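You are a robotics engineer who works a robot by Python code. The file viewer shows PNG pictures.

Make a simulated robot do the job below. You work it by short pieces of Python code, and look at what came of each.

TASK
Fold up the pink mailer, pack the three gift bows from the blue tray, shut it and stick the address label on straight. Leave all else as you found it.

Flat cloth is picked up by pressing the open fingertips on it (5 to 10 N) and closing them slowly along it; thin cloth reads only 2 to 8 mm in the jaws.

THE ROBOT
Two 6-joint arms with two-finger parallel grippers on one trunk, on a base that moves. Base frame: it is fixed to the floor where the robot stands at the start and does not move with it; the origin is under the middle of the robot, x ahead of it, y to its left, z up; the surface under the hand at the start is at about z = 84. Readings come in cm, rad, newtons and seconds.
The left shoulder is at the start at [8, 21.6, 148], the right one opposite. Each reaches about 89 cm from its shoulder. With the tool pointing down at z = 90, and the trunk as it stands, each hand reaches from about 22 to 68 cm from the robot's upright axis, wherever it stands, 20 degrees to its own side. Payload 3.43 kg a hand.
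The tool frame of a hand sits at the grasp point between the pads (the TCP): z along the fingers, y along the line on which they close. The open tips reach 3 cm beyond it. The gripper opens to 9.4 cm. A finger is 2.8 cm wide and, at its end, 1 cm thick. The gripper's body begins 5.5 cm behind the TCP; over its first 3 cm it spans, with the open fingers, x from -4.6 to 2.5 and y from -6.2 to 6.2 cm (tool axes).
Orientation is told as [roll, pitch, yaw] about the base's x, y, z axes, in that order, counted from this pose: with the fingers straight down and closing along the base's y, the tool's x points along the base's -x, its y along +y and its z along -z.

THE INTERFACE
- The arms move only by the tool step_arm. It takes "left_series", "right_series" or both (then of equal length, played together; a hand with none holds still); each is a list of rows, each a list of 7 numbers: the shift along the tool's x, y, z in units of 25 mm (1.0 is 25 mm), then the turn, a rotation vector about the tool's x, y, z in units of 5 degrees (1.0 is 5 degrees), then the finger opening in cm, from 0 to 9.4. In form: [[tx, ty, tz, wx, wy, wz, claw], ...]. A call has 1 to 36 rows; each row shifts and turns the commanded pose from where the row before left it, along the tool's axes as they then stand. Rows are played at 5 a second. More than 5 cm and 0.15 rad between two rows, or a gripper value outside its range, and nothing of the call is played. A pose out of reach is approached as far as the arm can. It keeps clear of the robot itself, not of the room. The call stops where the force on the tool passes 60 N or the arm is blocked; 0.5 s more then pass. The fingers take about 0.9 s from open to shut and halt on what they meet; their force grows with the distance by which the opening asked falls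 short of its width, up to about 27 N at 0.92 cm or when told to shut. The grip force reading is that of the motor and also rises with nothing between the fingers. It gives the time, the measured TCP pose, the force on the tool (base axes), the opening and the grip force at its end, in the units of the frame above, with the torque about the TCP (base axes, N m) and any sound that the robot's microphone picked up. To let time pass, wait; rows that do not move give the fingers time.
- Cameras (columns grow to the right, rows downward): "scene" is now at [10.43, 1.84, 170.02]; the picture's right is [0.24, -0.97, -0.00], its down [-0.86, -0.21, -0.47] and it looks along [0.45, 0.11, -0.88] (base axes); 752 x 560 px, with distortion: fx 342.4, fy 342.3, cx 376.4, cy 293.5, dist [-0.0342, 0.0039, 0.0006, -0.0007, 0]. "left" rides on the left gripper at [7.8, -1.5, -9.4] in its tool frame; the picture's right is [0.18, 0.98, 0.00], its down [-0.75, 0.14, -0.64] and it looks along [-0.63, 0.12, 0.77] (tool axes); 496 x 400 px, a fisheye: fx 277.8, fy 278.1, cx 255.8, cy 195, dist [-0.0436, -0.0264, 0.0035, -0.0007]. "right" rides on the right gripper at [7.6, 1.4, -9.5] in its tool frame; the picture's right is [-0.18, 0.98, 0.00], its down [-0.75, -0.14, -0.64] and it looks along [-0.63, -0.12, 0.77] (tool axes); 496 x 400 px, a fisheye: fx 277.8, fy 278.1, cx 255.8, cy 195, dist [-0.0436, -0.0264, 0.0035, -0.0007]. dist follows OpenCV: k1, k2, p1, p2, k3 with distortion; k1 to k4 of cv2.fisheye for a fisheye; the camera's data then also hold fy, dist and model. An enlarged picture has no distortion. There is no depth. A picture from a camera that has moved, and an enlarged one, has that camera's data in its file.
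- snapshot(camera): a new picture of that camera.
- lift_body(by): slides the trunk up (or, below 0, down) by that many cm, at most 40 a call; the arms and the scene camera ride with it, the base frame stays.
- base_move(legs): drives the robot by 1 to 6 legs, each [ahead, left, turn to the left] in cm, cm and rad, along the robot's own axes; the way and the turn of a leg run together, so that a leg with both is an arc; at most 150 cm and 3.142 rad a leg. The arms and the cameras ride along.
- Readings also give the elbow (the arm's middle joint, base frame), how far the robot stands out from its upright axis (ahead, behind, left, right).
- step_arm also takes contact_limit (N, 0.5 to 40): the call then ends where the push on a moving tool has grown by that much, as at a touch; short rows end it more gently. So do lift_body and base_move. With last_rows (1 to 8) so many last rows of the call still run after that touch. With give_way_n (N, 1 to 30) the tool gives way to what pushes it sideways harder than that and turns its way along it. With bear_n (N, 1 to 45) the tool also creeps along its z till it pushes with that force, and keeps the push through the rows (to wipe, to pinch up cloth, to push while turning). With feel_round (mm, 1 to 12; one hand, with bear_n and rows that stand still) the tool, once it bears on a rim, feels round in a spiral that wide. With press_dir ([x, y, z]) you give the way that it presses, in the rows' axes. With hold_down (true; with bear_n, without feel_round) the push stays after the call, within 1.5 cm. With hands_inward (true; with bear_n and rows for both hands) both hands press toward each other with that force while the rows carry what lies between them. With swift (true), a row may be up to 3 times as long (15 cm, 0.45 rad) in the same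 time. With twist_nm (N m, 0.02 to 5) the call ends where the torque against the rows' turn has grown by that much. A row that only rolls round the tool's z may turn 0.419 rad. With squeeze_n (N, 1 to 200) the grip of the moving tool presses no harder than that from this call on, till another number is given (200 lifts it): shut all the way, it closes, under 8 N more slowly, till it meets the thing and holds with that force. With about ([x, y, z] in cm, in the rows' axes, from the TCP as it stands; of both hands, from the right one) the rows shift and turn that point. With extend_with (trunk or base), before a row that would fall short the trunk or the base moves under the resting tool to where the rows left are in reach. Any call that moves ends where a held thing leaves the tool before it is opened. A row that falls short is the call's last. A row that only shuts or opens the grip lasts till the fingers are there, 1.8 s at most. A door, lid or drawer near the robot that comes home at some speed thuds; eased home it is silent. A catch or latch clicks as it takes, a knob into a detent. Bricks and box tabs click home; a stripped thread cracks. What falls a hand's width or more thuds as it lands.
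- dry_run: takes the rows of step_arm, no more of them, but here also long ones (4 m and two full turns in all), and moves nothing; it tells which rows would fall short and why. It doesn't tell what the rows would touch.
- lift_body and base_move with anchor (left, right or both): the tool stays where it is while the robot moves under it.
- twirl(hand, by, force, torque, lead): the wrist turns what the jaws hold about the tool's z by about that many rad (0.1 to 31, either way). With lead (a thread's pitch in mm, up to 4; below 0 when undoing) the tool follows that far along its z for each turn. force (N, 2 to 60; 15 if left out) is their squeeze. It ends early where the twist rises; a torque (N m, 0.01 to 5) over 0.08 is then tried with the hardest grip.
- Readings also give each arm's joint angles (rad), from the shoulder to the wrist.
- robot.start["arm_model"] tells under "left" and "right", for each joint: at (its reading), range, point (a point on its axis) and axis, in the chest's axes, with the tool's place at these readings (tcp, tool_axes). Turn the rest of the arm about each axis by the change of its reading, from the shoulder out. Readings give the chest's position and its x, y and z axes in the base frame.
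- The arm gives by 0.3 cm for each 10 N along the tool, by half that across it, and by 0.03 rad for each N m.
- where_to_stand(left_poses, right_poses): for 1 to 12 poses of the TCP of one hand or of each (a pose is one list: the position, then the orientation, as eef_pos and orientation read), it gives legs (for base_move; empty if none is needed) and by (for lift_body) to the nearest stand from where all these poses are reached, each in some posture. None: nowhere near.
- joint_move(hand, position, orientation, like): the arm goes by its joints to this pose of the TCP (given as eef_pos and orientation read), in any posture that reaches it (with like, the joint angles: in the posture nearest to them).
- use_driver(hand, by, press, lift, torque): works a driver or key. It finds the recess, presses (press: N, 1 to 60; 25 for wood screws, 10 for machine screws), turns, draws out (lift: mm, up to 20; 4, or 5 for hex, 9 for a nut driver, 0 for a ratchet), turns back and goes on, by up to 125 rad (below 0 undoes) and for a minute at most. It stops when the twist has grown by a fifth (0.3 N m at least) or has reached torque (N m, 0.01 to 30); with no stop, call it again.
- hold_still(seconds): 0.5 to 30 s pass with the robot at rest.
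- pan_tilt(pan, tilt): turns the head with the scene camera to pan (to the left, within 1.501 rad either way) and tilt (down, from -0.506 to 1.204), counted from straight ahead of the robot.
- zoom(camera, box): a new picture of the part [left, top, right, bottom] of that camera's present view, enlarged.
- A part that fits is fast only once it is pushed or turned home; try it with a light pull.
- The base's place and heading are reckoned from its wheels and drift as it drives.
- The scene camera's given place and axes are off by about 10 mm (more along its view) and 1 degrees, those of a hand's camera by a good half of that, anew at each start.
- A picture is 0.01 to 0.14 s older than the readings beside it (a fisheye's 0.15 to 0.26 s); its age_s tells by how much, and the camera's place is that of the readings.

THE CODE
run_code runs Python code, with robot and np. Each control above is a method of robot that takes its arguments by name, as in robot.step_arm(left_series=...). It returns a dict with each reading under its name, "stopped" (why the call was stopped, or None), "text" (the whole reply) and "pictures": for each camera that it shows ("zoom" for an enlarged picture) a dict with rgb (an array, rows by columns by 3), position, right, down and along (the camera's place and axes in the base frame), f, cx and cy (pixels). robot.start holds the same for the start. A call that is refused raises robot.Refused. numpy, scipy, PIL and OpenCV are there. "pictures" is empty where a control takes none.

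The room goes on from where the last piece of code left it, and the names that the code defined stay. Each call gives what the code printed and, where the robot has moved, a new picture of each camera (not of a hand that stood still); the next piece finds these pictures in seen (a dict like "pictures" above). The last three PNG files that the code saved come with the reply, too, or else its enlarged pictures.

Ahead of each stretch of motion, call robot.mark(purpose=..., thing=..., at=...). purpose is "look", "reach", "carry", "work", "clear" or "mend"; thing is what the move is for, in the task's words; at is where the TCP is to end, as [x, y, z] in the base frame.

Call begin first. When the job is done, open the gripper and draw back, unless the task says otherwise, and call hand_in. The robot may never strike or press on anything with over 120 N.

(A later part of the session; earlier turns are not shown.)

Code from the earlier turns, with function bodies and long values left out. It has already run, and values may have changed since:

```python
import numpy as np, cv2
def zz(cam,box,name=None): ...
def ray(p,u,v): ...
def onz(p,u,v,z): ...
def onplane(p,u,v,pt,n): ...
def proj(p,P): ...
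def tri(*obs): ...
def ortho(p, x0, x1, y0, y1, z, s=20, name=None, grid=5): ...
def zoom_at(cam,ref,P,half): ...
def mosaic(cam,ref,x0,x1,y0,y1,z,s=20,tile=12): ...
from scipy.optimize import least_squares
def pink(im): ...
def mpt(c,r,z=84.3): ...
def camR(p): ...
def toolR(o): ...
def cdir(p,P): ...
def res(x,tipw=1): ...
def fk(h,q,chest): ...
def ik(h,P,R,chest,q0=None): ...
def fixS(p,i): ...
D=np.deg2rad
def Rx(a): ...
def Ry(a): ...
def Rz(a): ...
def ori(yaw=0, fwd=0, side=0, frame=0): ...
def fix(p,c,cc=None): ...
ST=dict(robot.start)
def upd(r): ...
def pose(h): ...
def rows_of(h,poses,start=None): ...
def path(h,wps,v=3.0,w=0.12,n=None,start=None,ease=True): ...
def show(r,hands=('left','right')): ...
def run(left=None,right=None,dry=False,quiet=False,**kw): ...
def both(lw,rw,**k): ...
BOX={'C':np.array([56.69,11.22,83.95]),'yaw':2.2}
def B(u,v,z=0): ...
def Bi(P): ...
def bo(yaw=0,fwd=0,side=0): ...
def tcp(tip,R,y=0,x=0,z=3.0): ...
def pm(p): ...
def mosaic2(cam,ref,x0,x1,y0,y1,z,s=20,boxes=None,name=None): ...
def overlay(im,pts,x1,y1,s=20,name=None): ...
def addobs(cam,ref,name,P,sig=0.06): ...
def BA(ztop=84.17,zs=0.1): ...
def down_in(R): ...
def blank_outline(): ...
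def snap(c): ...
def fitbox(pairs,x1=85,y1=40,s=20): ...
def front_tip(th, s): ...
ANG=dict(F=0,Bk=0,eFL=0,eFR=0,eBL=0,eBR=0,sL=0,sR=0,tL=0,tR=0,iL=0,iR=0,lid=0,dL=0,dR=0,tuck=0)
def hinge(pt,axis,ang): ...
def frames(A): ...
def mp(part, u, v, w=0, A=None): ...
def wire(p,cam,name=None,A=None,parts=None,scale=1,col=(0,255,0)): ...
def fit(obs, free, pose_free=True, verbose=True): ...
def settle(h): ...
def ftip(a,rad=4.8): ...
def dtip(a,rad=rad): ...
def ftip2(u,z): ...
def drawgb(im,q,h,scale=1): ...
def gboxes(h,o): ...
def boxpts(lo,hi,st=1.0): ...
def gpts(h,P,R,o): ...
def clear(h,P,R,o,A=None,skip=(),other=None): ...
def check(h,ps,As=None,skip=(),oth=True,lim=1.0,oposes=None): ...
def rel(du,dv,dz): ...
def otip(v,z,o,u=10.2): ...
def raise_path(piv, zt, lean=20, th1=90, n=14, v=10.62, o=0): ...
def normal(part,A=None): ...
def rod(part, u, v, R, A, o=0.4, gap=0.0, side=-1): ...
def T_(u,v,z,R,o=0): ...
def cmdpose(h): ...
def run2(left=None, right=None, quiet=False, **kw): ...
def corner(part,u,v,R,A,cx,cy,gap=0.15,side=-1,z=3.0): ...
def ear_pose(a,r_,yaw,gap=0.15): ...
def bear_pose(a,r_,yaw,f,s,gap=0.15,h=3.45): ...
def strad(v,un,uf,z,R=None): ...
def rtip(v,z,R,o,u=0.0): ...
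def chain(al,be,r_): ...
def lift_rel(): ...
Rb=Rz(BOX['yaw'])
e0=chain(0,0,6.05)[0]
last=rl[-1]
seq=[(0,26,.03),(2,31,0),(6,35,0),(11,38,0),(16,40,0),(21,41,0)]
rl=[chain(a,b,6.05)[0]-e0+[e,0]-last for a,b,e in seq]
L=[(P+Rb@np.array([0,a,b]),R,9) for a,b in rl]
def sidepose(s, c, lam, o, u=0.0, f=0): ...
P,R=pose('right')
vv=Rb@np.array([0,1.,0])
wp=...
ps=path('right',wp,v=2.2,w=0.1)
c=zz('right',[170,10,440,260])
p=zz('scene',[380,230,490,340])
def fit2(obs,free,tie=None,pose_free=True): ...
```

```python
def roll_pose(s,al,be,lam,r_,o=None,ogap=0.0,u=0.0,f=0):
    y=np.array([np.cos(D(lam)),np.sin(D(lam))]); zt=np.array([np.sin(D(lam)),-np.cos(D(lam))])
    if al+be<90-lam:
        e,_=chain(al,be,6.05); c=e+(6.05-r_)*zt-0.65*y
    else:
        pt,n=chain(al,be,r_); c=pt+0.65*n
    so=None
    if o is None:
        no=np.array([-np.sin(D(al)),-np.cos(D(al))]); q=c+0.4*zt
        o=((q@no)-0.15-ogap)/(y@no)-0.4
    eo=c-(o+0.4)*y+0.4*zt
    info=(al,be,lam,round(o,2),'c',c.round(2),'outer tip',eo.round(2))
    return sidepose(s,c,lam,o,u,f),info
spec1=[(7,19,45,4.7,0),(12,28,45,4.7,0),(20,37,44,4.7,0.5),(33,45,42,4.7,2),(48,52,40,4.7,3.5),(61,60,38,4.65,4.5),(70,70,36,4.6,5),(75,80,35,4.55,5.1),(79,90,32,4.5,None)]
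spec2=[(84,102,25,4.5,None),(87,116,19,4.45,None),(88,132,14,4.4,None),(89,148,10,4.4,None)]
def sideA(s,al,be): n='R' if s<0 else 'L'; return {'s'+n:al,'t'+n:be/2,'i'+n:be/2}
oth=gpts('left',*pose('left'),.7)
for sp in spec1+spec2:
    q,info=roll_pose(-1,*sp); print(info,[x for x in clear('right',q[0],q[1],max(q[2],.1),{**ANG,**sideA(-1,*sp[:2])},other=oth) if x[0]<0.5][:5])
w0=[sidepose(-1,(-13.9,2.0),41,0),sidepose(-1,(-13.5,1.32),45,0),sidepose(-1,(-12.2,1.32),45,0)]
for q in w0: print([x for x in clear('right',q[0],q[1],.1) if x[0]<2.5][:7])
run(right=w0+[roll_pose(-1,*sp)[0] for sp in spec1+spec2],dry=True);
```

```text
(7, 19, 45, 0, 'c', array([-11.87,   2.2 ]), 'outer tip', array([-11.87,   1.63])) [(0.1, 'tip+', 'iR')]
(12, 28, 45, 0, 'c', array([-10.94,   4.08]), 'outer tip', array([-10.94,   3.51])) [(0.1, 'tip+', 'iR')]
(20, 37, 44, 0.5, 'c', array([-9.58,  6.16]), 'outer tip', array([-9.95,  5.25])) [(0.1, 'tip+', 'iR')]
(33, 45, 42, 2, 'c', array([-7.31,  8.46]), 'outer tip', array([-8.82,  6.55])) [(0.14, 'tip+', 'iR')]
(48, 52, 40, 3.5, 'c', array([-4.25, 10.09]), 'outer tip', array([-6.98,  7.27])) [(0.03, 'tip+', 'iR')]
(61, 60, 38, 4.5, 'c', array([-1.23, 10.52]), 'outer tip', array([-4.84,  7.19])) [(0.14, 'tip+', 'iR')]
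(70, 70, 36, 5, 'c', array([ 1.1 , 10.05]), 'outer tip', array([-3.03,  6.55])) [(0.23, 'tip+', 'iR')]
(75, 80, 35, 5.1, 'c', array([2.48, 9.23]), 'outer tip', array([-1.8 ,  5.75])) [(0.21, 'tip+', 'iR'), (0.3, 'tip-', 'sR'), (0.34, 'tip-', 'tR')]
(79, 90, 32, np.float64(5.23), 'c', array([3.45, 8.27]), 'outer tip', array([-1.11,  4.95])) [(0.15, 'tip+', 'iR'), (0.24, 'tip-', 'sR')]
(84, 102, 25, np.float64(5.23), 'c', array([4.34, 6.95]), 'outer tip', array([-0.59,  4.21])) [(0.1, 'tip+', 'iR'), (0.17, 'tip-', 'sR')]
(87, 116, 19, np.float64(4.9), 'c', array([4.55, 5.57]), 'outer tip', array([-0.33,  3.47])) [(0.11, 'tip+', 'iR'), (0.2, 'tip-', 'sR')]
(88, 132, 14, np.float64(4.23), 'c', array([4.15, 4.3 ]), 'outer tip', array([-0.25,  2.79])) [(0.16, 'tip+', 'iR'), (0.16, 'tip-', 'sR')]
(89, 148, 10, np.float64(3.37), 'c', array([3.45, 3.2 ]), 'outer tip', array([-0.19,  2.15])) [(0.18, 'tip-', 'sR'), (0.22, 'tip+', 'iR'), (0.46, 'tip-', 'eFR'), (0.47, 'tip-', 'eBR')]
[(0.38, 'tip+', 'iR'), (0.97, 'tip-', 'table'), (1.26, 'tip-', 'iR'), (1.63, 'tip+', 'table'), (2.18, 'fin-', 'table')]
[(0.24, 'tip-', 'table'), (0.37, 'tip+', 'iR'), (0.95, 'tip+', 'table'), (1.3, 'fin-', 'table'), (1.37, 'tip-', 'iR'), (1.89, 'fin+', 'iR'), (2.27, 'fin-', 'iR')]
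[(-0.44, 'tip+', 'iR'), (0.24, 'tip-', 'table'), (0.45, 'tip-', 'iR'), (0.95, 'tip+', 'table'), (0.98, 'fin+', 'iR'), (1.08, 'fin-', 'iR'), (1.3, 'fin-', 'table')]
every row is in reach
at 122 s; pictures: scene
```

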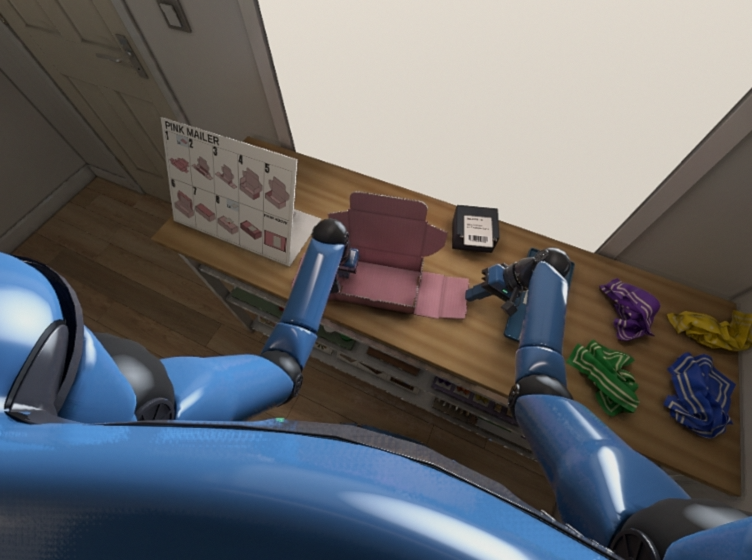

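```python
w0=[sidepose(-1,(-14.0,2.7),38,0),sidepose(-1,(-14.0,1.7),43,0),sidepose(-1,(-13.4,1.35),45,0),sidepose(-1,(-12.2,1.35),45,0)]
ps=path('right',w0+[roll_pose(-1,*sp)[0] for sp in spec1[:2]],v=0.9,w=0.06)
robot.mark(purpose='work',thing='right side wall of the pink mailer',at=ps[-1][0].round(1).tolist())
r=run(right=ps,contact_limit=10)
settle('right'); ANG.update(sideA(-1,12,28))
c=zz('right',[170,10,440,260]); wire(c,'right','b.png',scale=2)
p=zz('scene',[380,230,490,340]); wire(p,'scene','a.png');
```

```text
stopped: None | clock 125.9 | chest z 142.05
left [55.08, 22.04, 87.52] [  0.2 -10.8   1.7] F [-0.6, 2.0, 15.1] T [0.09, 0.14, 0.02] w 0.68 g 9.1
right [56.04, -12.54, 89.64] [45.1  0.1  3.5] F [0.1, -1.0, -0.3] T [-0.02, 0.01, -0.02] w 0.0 g 21.7
  > right joints allow a turn about the tool's z of: [3.142, -2.793]
  > stops so far: 1, the hardest at 72 N
at 126 s; pictures: scene, right, b.png, a.png
```

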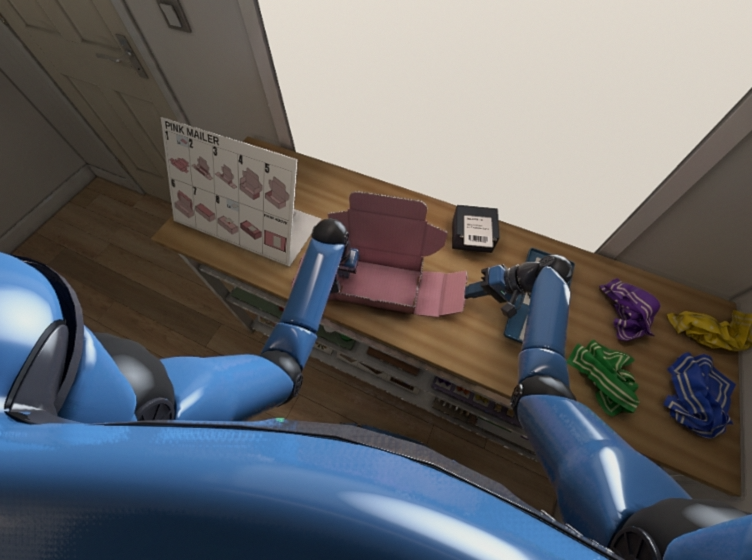

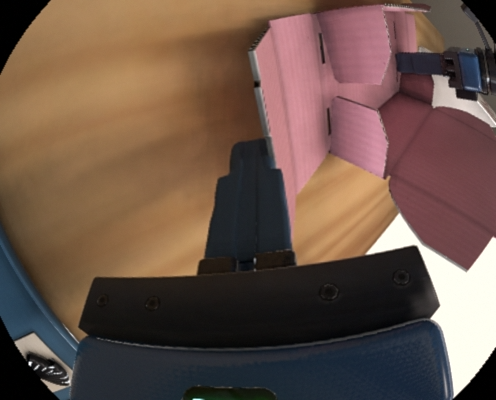

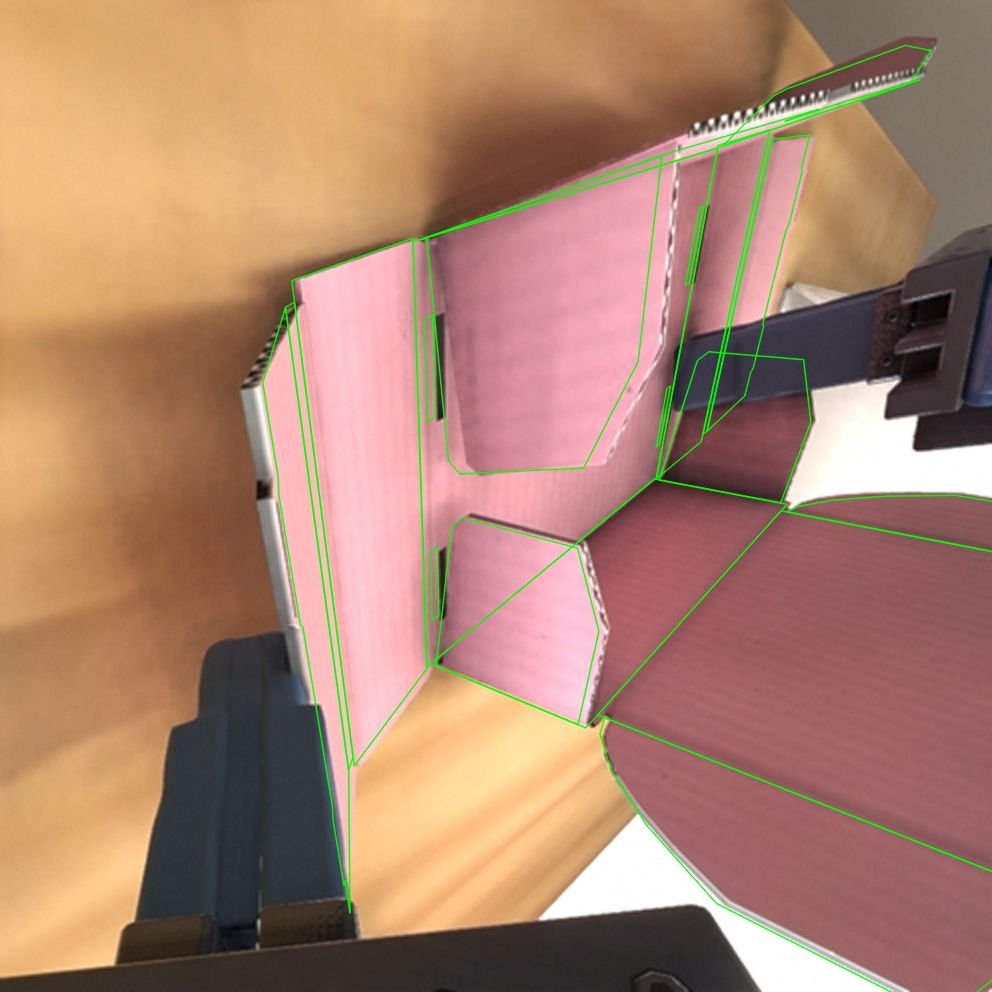

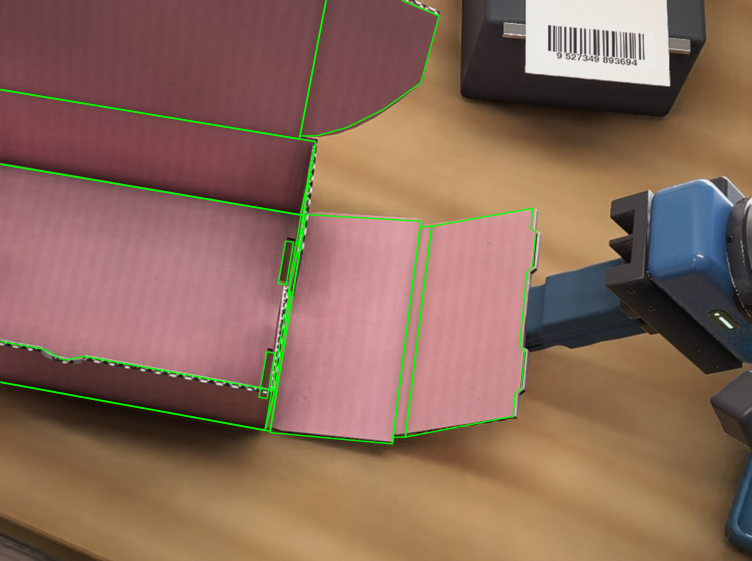

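```python
ANG.update(F=82,eFR=92)
ps=path('right',[roll_pose(-1,*sp)[0] for sp in spec1[2:]],v=1.1,w=0.06); print(len(ps))
robot.mark(purpose='work',thing='right side wall of the pink mailer',at=ps[-1][0].round(1).tolist())
r=run(right=ps,contact_limit=10)
settle('right'); ANG.update(sideA(-1,79,90))
c=zz('right',[110,10,440,260]); wire(c,'right','b.png',scale=2)
p=zz('scene',[360,230,470,340]); wire(p,'scene','a.png')
pl=zz('left',[0,60,130,240]); wire(pl,'left','c.png',scale=2);
```

```text
18
stopped: None | clock 133.2 | chest z 142.05
left [55.08, 22.03, 87.52] [  0.2 -10.8   1.7] F [-0.2, 1.2, 15.0] T [0.09, 0.13, 0.02] w 0.68 g 9.8
right [55.33, 0.41, 92.81] [32.2  0.1  3.7] F [0.1, 0.8, 3.1] T [0.12, 0.0, 0.02] w 5.29 g 0.6
  > right joints allow a turn about the tool's z of: [2.793, -3.142]
  > stops so far: 1, the hardest at 72 N
at 133 s; pictures: scene, right, b.png, a.png, c.png
```

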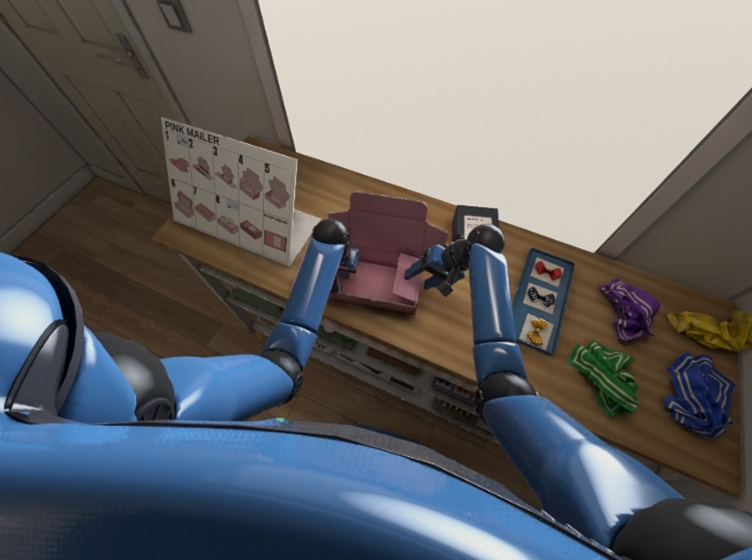

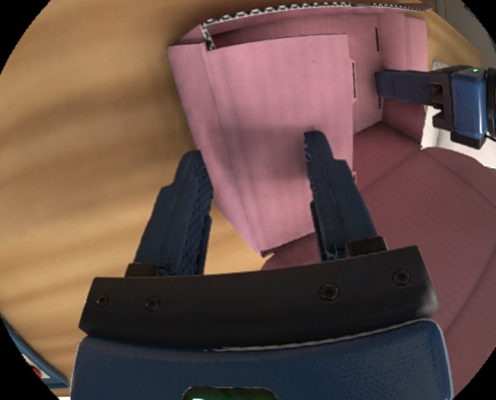

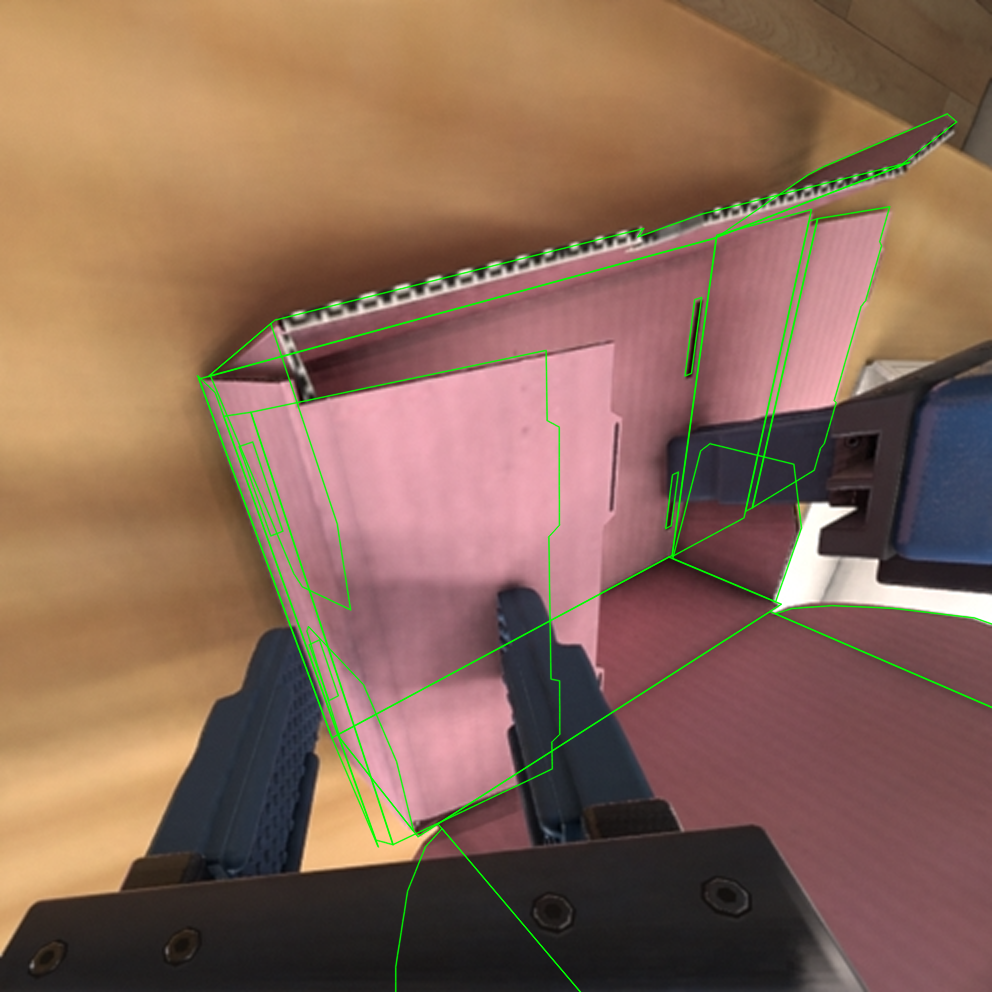

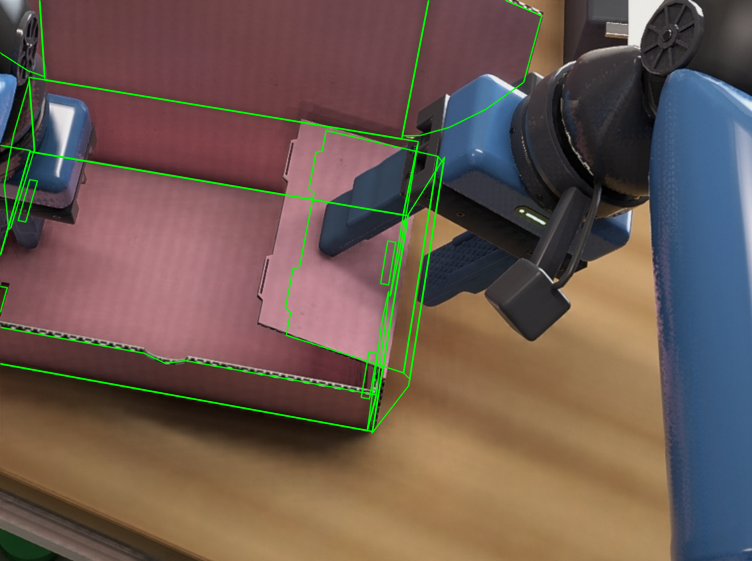

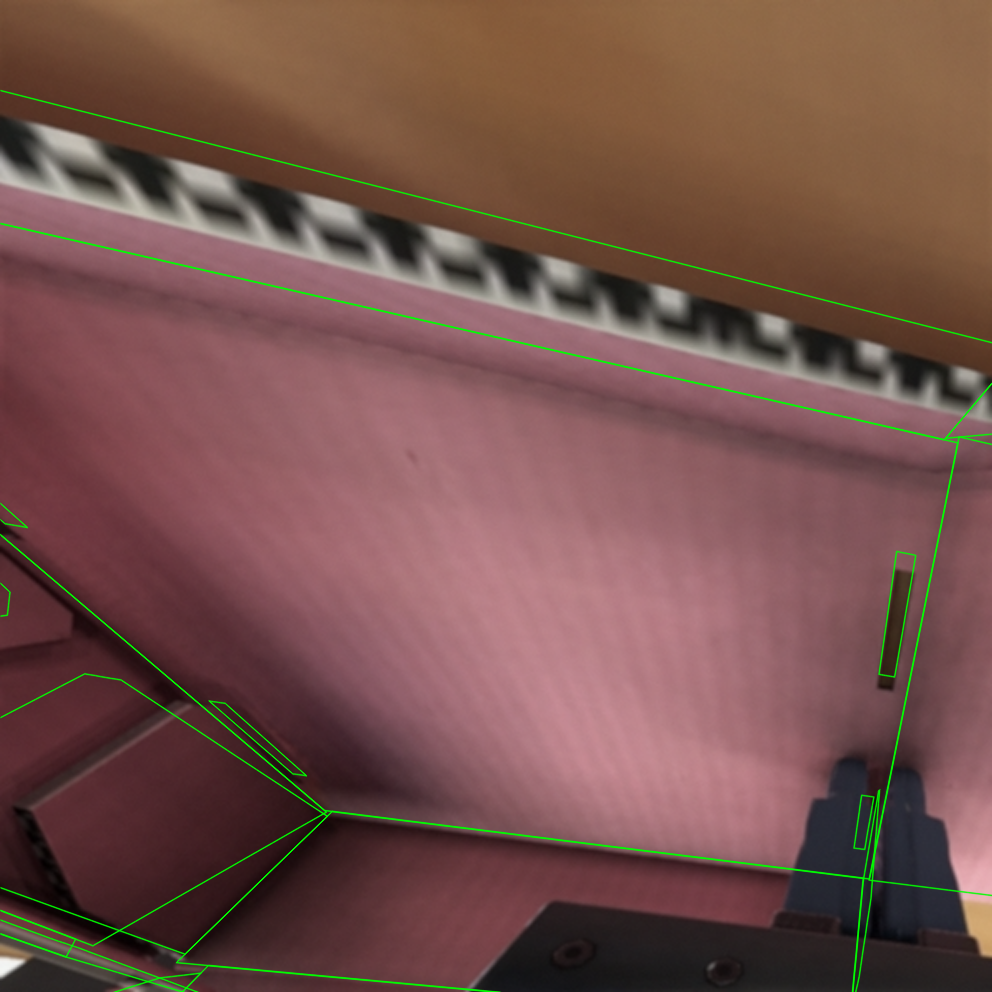

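```python
ANG.update(sideA(-1,90,75)); ANG.update(eBR=100,eFR=98)
fit2([(c,'right','iR',-6.16,-23.87,613/2,343/2),(c,'right','iR',-6.4,-17.85,318/2,398/2),(p,'scene','iR',-6.16,-23.87,259,322),(p,'scene','iR',6.0,-23.94,301,121),(pl,'left','eBR',11.22,-16.7,20/2,806/2),(pl,'left','eFR',-7.35,-16.7,70/2,637/2)],['sR','tR','eBR','eFR'],{'iR':'tR'},pose_free=False)
P,R=pose('right'); ci=Bi(P+R@[0,ST['right_width']/2+0.4,2.6]); print('ci',ci[1]+10.85,ci[2],'u',ci[0],'outer',Bi(P+R@[0,-ST['right_width']/2,3]))
al,be=ANG['sR'],2*ANG['tR']; p0,n=chain(al,be,0); d=chain(al,be,1)[0]-p0; q=np.array([ci[1]+10.85,ci[2]])-p0; print('r',q@d,'off',q@n)
wire(c,'right','b.png',scale=2); wire(pl,'left','c.png',scale=2);
```

```text
C [54.43 11.54 84.16] yaw 3.6 {'sR': 91.5, 'tR': 35.4, 'eBR': 108.5, 'eFR': 100.2} res [0.24 0.15 0.19 0.07 0.09 0.42]
ci 3.5866033590261353 8.280261740109665 u 0.04734071165881141 outer [  0.04140981 -11.859335     4.90188707]
r 3.3120852318831058 off 0.43116519906464174
at 133 s; pictures: b.png, c.png
```

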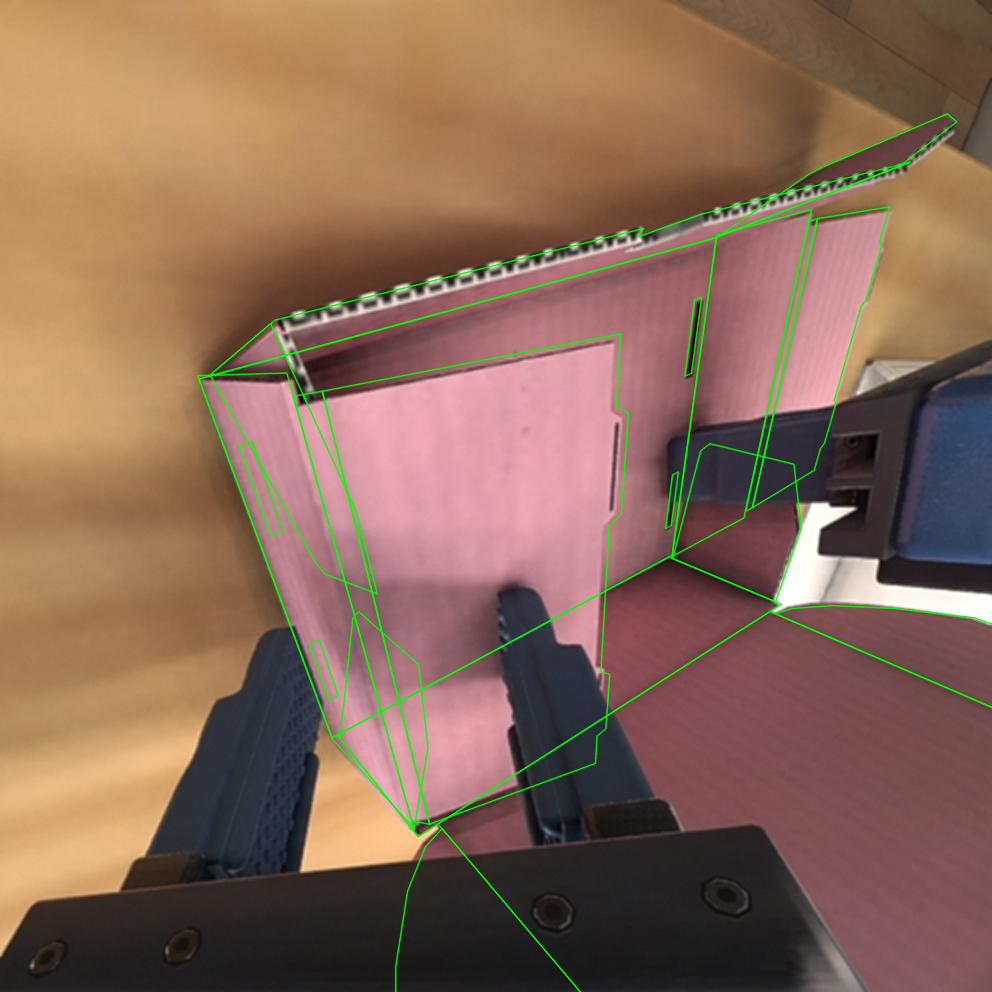

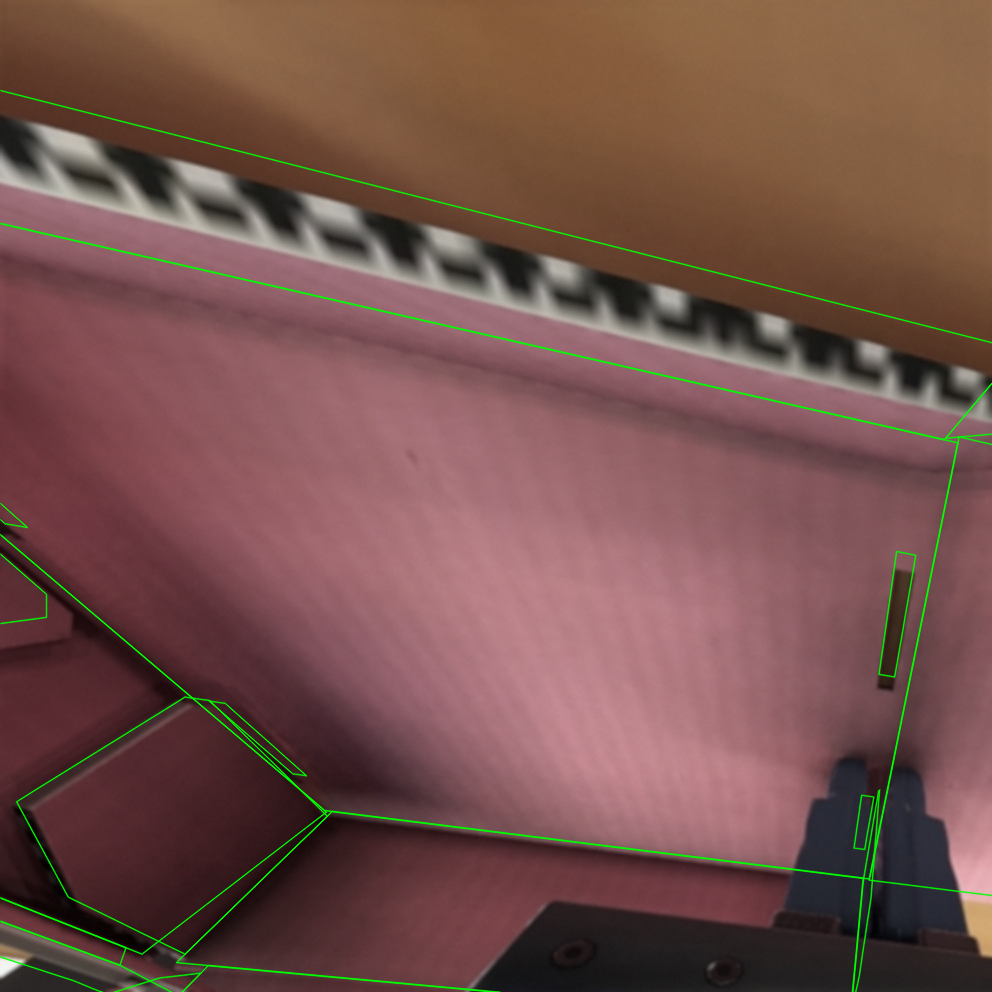

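```python
spec2=[(88.5,88,28,3.3,None,0.4),(87,104,23,3.3,None,0.15),(87,119,18,3.3,None,0.05),(87.5,134,13,3.4,None),(88,148,9,3.6,None)]
for sp in spec2:
    q,info=roll_pose(-1,*sp); print(info,[x for x in clear('right',q[0],q[1],max(q[2],.1),{**ANG,'eBR':92,'eFR':92,**sideA(-1,*sp[:2])},other=oth) if x[0]<0.5][:5])
ps=path('right',[roll_pose(-1,*sp)[0] for sp in spec2],n=12)
robot.mark(purpose='work',thing='right inner wall of the pink mailer',at=ps[-1][0].round(1).tolist())
r=run(right=ps+[ps[-1]],contact_limit=14)
settle('right'); ANG.update(sideA(-1,88,148)); ANG.update(eBR=92,eFR=92)
c=zz('right',[110,10,440,260]); wire(c,'right','b.png',scale=2)
p=zz('scene',[360,230,470,340]); wire(p,'scene','a.png')
pl=zz('left',[0,60,130,240]); wire(pl,'left','c.png',scale=2);
```

```text
(88.5, 88, 28, np.float64(4.58), 'c', array([3.53, 7.68]), 'outer tip', array([-0.68,  4.99])) [(0.21, 'tip+', 'iR')]
(87, 104, 23, np.float64(4.18), 'c', array([3.52, 6.78]), 'outer tip', array([-0.54,  4.62])) [(0.17, 'tip+', 'iR'), (0.35, 'tip-', 'sR')]
(87, 119, 18, np.float64(3.81), 'c', array([3.46, 5.84]), 'outer tip', array([-0.42,  4.16])) [(0.1, 'tip+', 'iR'), (0.24, 'tip-', 'sR')]
(87.5, 134, 13, np.float64(3.38), 'c', array([3.29, 4.86]), 'outer tip', array([-0.31,  3.62])) [(0.16, 'tip+', 'iR'), (0.19, 'tip-', 'sR')]
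(88, 148, 9, np.float64(2.91), 'c', array([2.95, 3.93]), 'outer tip', array([-0.26,  3.01])) [(0.13, 'tip+', 'iR'), (0.19, 'tip-', 'sR'), (0.43, 'fin-', 'sR')]
stopped: None | clock 136.7 | chest z 142.05
left [55.08, 22.03, 87.52] [  0.2 -10.8   1.7] F [-0.2, 1.4, 14.0] T [0.12, 0.19, 0.05] w 0.68 g 9.3
right [54.9, 1.45, 90.16] [ 8.7 -0.3  3.5] F [1.2, -0.3, 1.5] T [0.02, 0.02, 0.02] w 2.95 g 0.9
  > right joints allow a turn about the tool's z of: [2.618, -3.316]
  > stops so far: 1, the hardest at 72 N
at 137 s; pictures: scene, right, b.png, a.png, c.png
```

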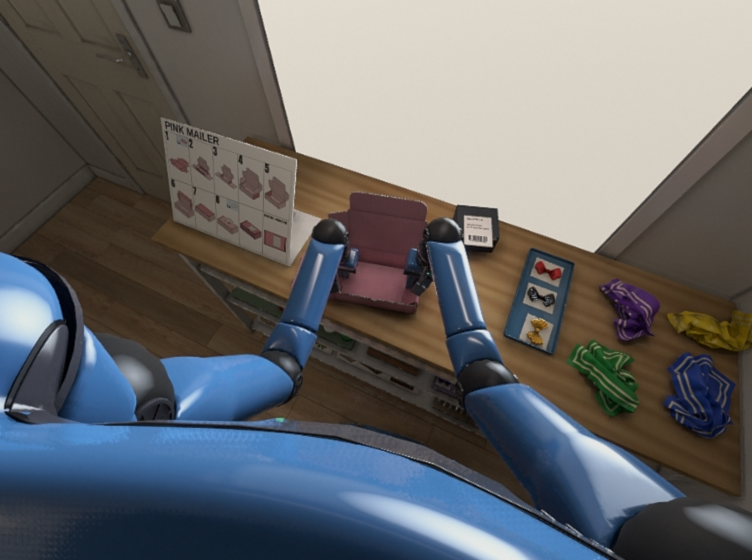

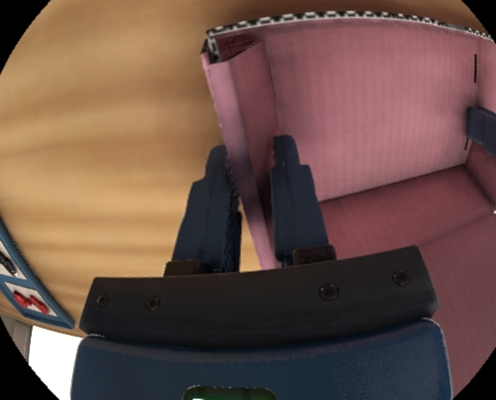

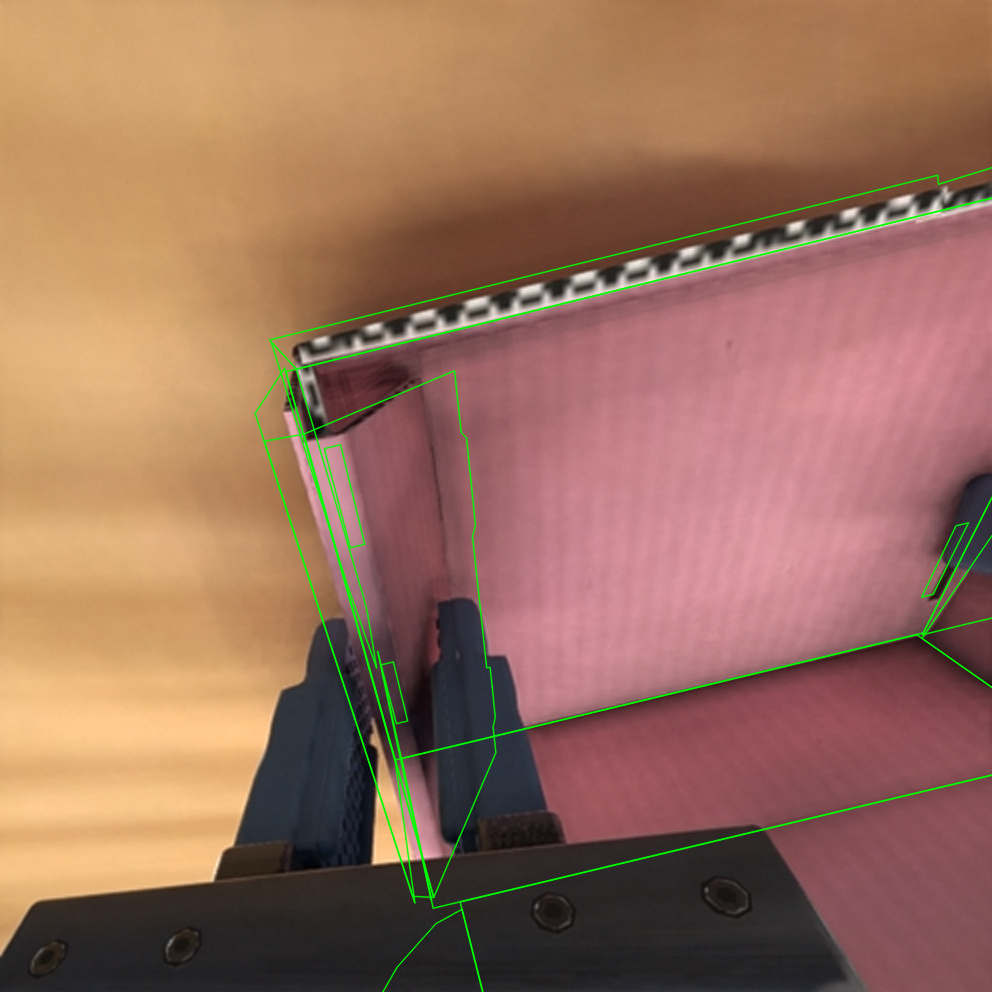

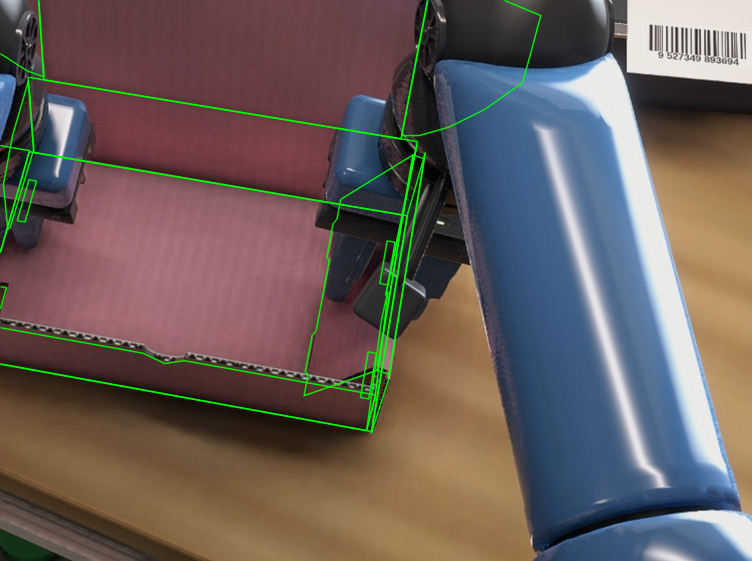

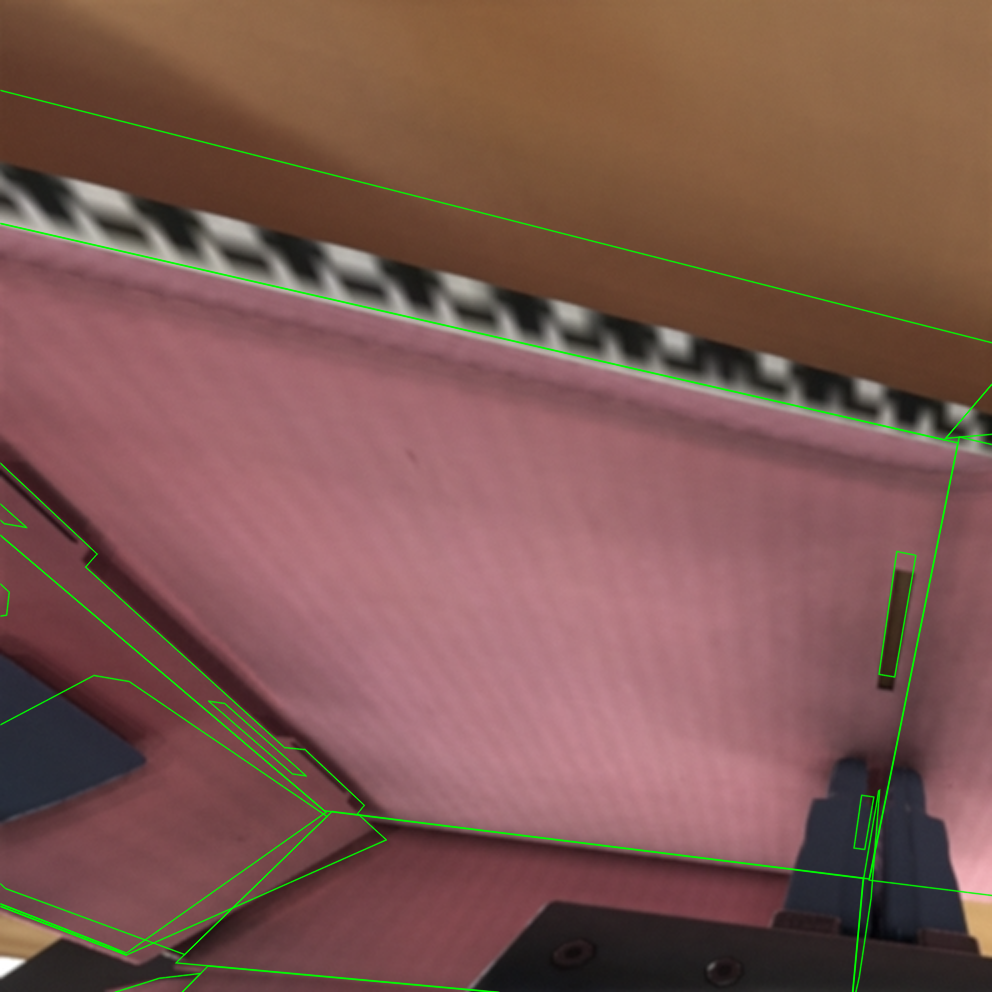

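```python
BOX['C']=BOX['C']+Rb@np.array([0,0.13,0])
spec3=[(89,156,7,4.2,None),(89.5,164,5,4.7,None),(90,170,2.5,4.8,None)]
wp=[roll_pose(-1,*sp) for sp in spec3]
for q in wp: print(q[1])
Pf=B(0,-10.85+0.33,1.25+3)
ps=path('right',[q[0] for q in wp]+[(Pf,bo(0),1.55)],n=9)
robot.mark(purpose='work',thing='right inner wall of the pink mailer',at=Pf.round(1).tolist())
r=run(right=ps+[ps[-1]],contact_limit=22)
settle('right'); ANG.update(sideA(-1,90,178))
c=zz('right',[150,10,350,260]); wire(c,'right','b.png',scale=2)
pl=zz('left',[0,60,130,240]); wire(pl,'left','c.png',scale=2,parts=['base']);
```

```text
(89, 156, 7, np.float64(2.75), 'c', array([2.89, 2.96]), 'outer tip', array([-0.19,  2.18]))
(89.5, 164, 5, np.float64(2.35), 'c', array([2.55, 2.12]), 'outer tip', array([-0.16,  1.49]))
(90, 170, 2.5, np.float64(1.89), 'c', array([2.12, 1.79]), 'outer tip', array([-0.15,  1.29]))
stopped: None | clock 139.0 | chest z 142.05
left [55.07, 22.03, 87.52] [  0.2 -10.9   1.7] F [0.1, 1.7, 13.1] T [0.06, 0.11, 0.03] w 0.68 g 10.1
right [55.49, 1.15, 88.56] [ 0.1 -0.2  3.6] F [0.8, -1.3, 3.9] T [0.05, 0.03, -0.03] w 1.73 g 3.2
  > right joints allow a turn about the tool's z of: [2.618, -3.316]
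  > stops so far: 1, the hardest at 72 N
at 139 s; pictures: scene, right, b.png, c.png
```

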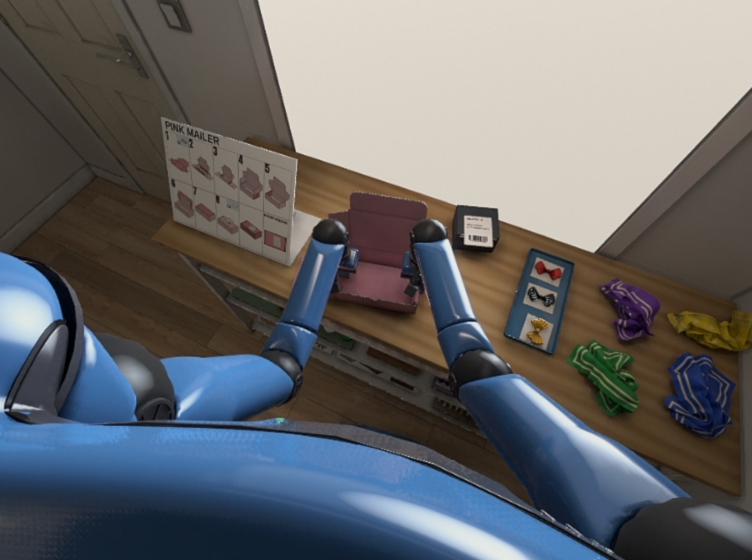

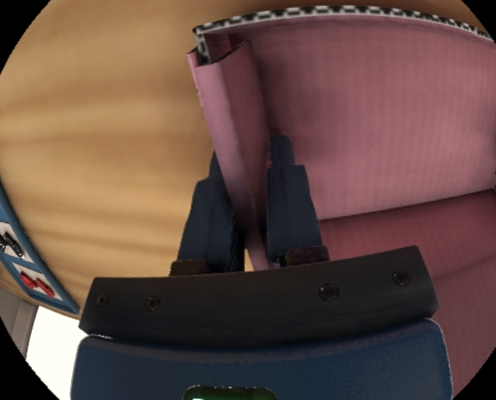

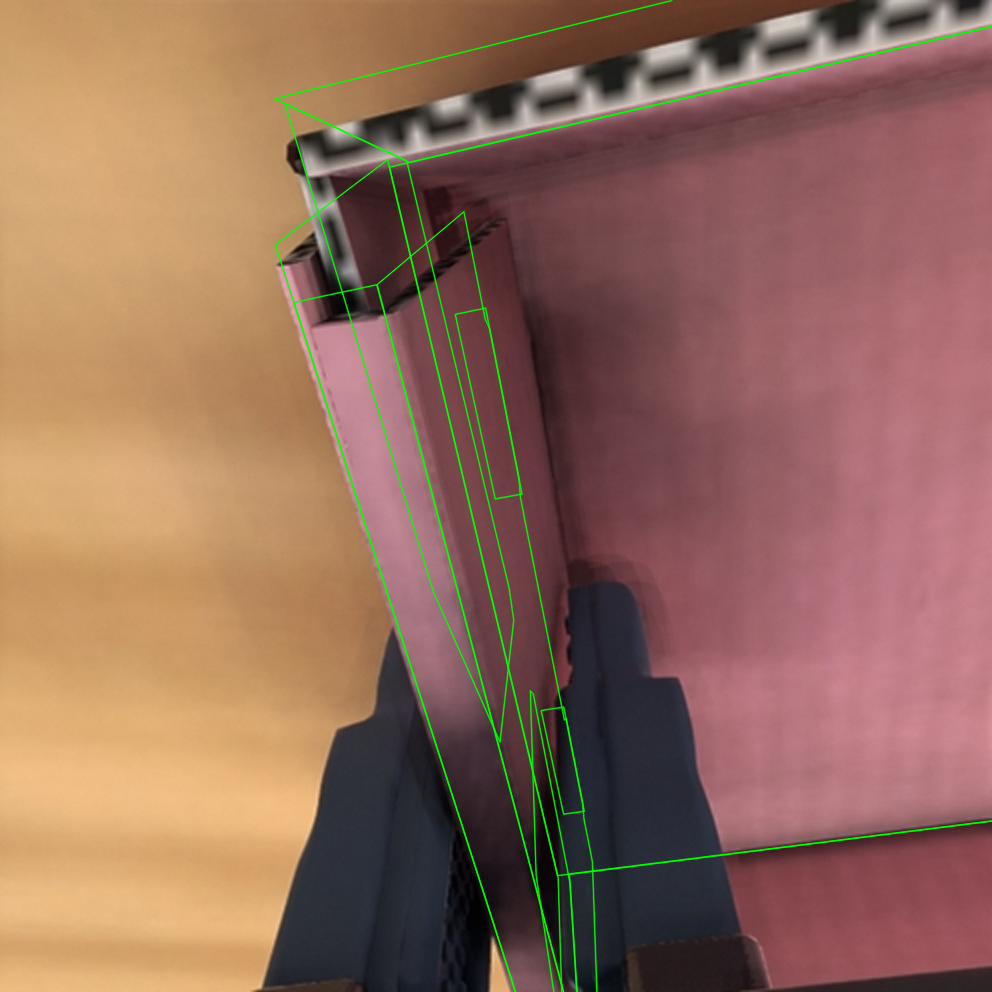

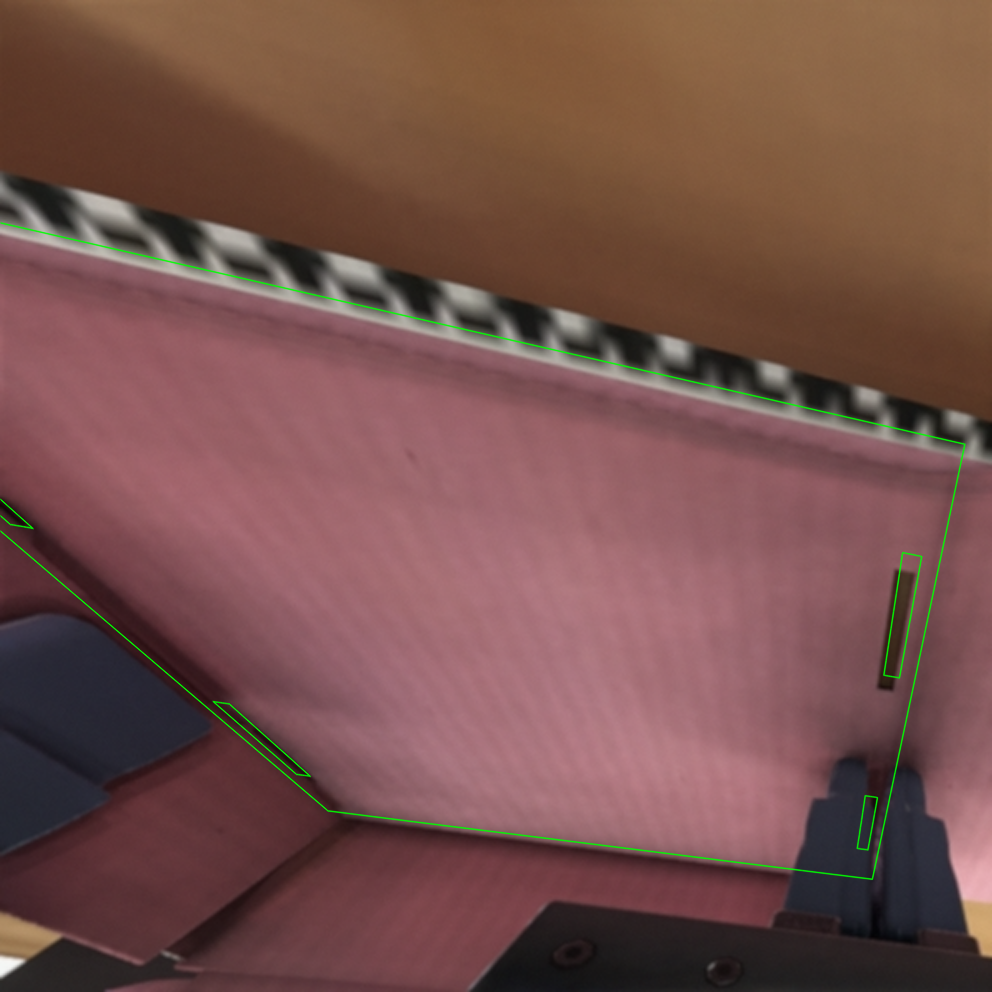

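```python
P,R=pose('right')
robot.mark(purpose='work',thing='right inner wall of the pink mailer',at=(P+[0,0,-.4]).round(1).tolist())
r=run(right=[(P,R,0)]*4+[(P+[0,0,-z],R,0) for z in(.15,.3,.45,.45,.45)],contact_limit=25)
settle('right')
c=zz('right',[150,10,350,260]); wire(c,'right','b.png',scale=2,parts=['base'])
pl=zz('left',[10,90,100,210],'c.png'); p=zz('scene',[375,255,440,320],'a.png')
```

```text
stopped: None | clock 141.4 | chest z 142.16
left [55.07, 22.03, 87.51] [  0.3 -11.1   1.7] F [-0.1, 3.2, 13.0] T [0.11, 0.12, -0.03] w 0.68 g 10.1
right [55.35, 0.99, 88.34] [0.1 0.  3.4] F [1.2, -7.3, 13.0] T [-0.07, 0.18, -0.04] w 1.3 g 24.0
  > right joints allow a turn about the tool's z of: [2.618, -3.316]
  > stops so far: 1, the hardest at 72 N
at 141 s; pictures: scene, right, b.png, c.png, a.png
```

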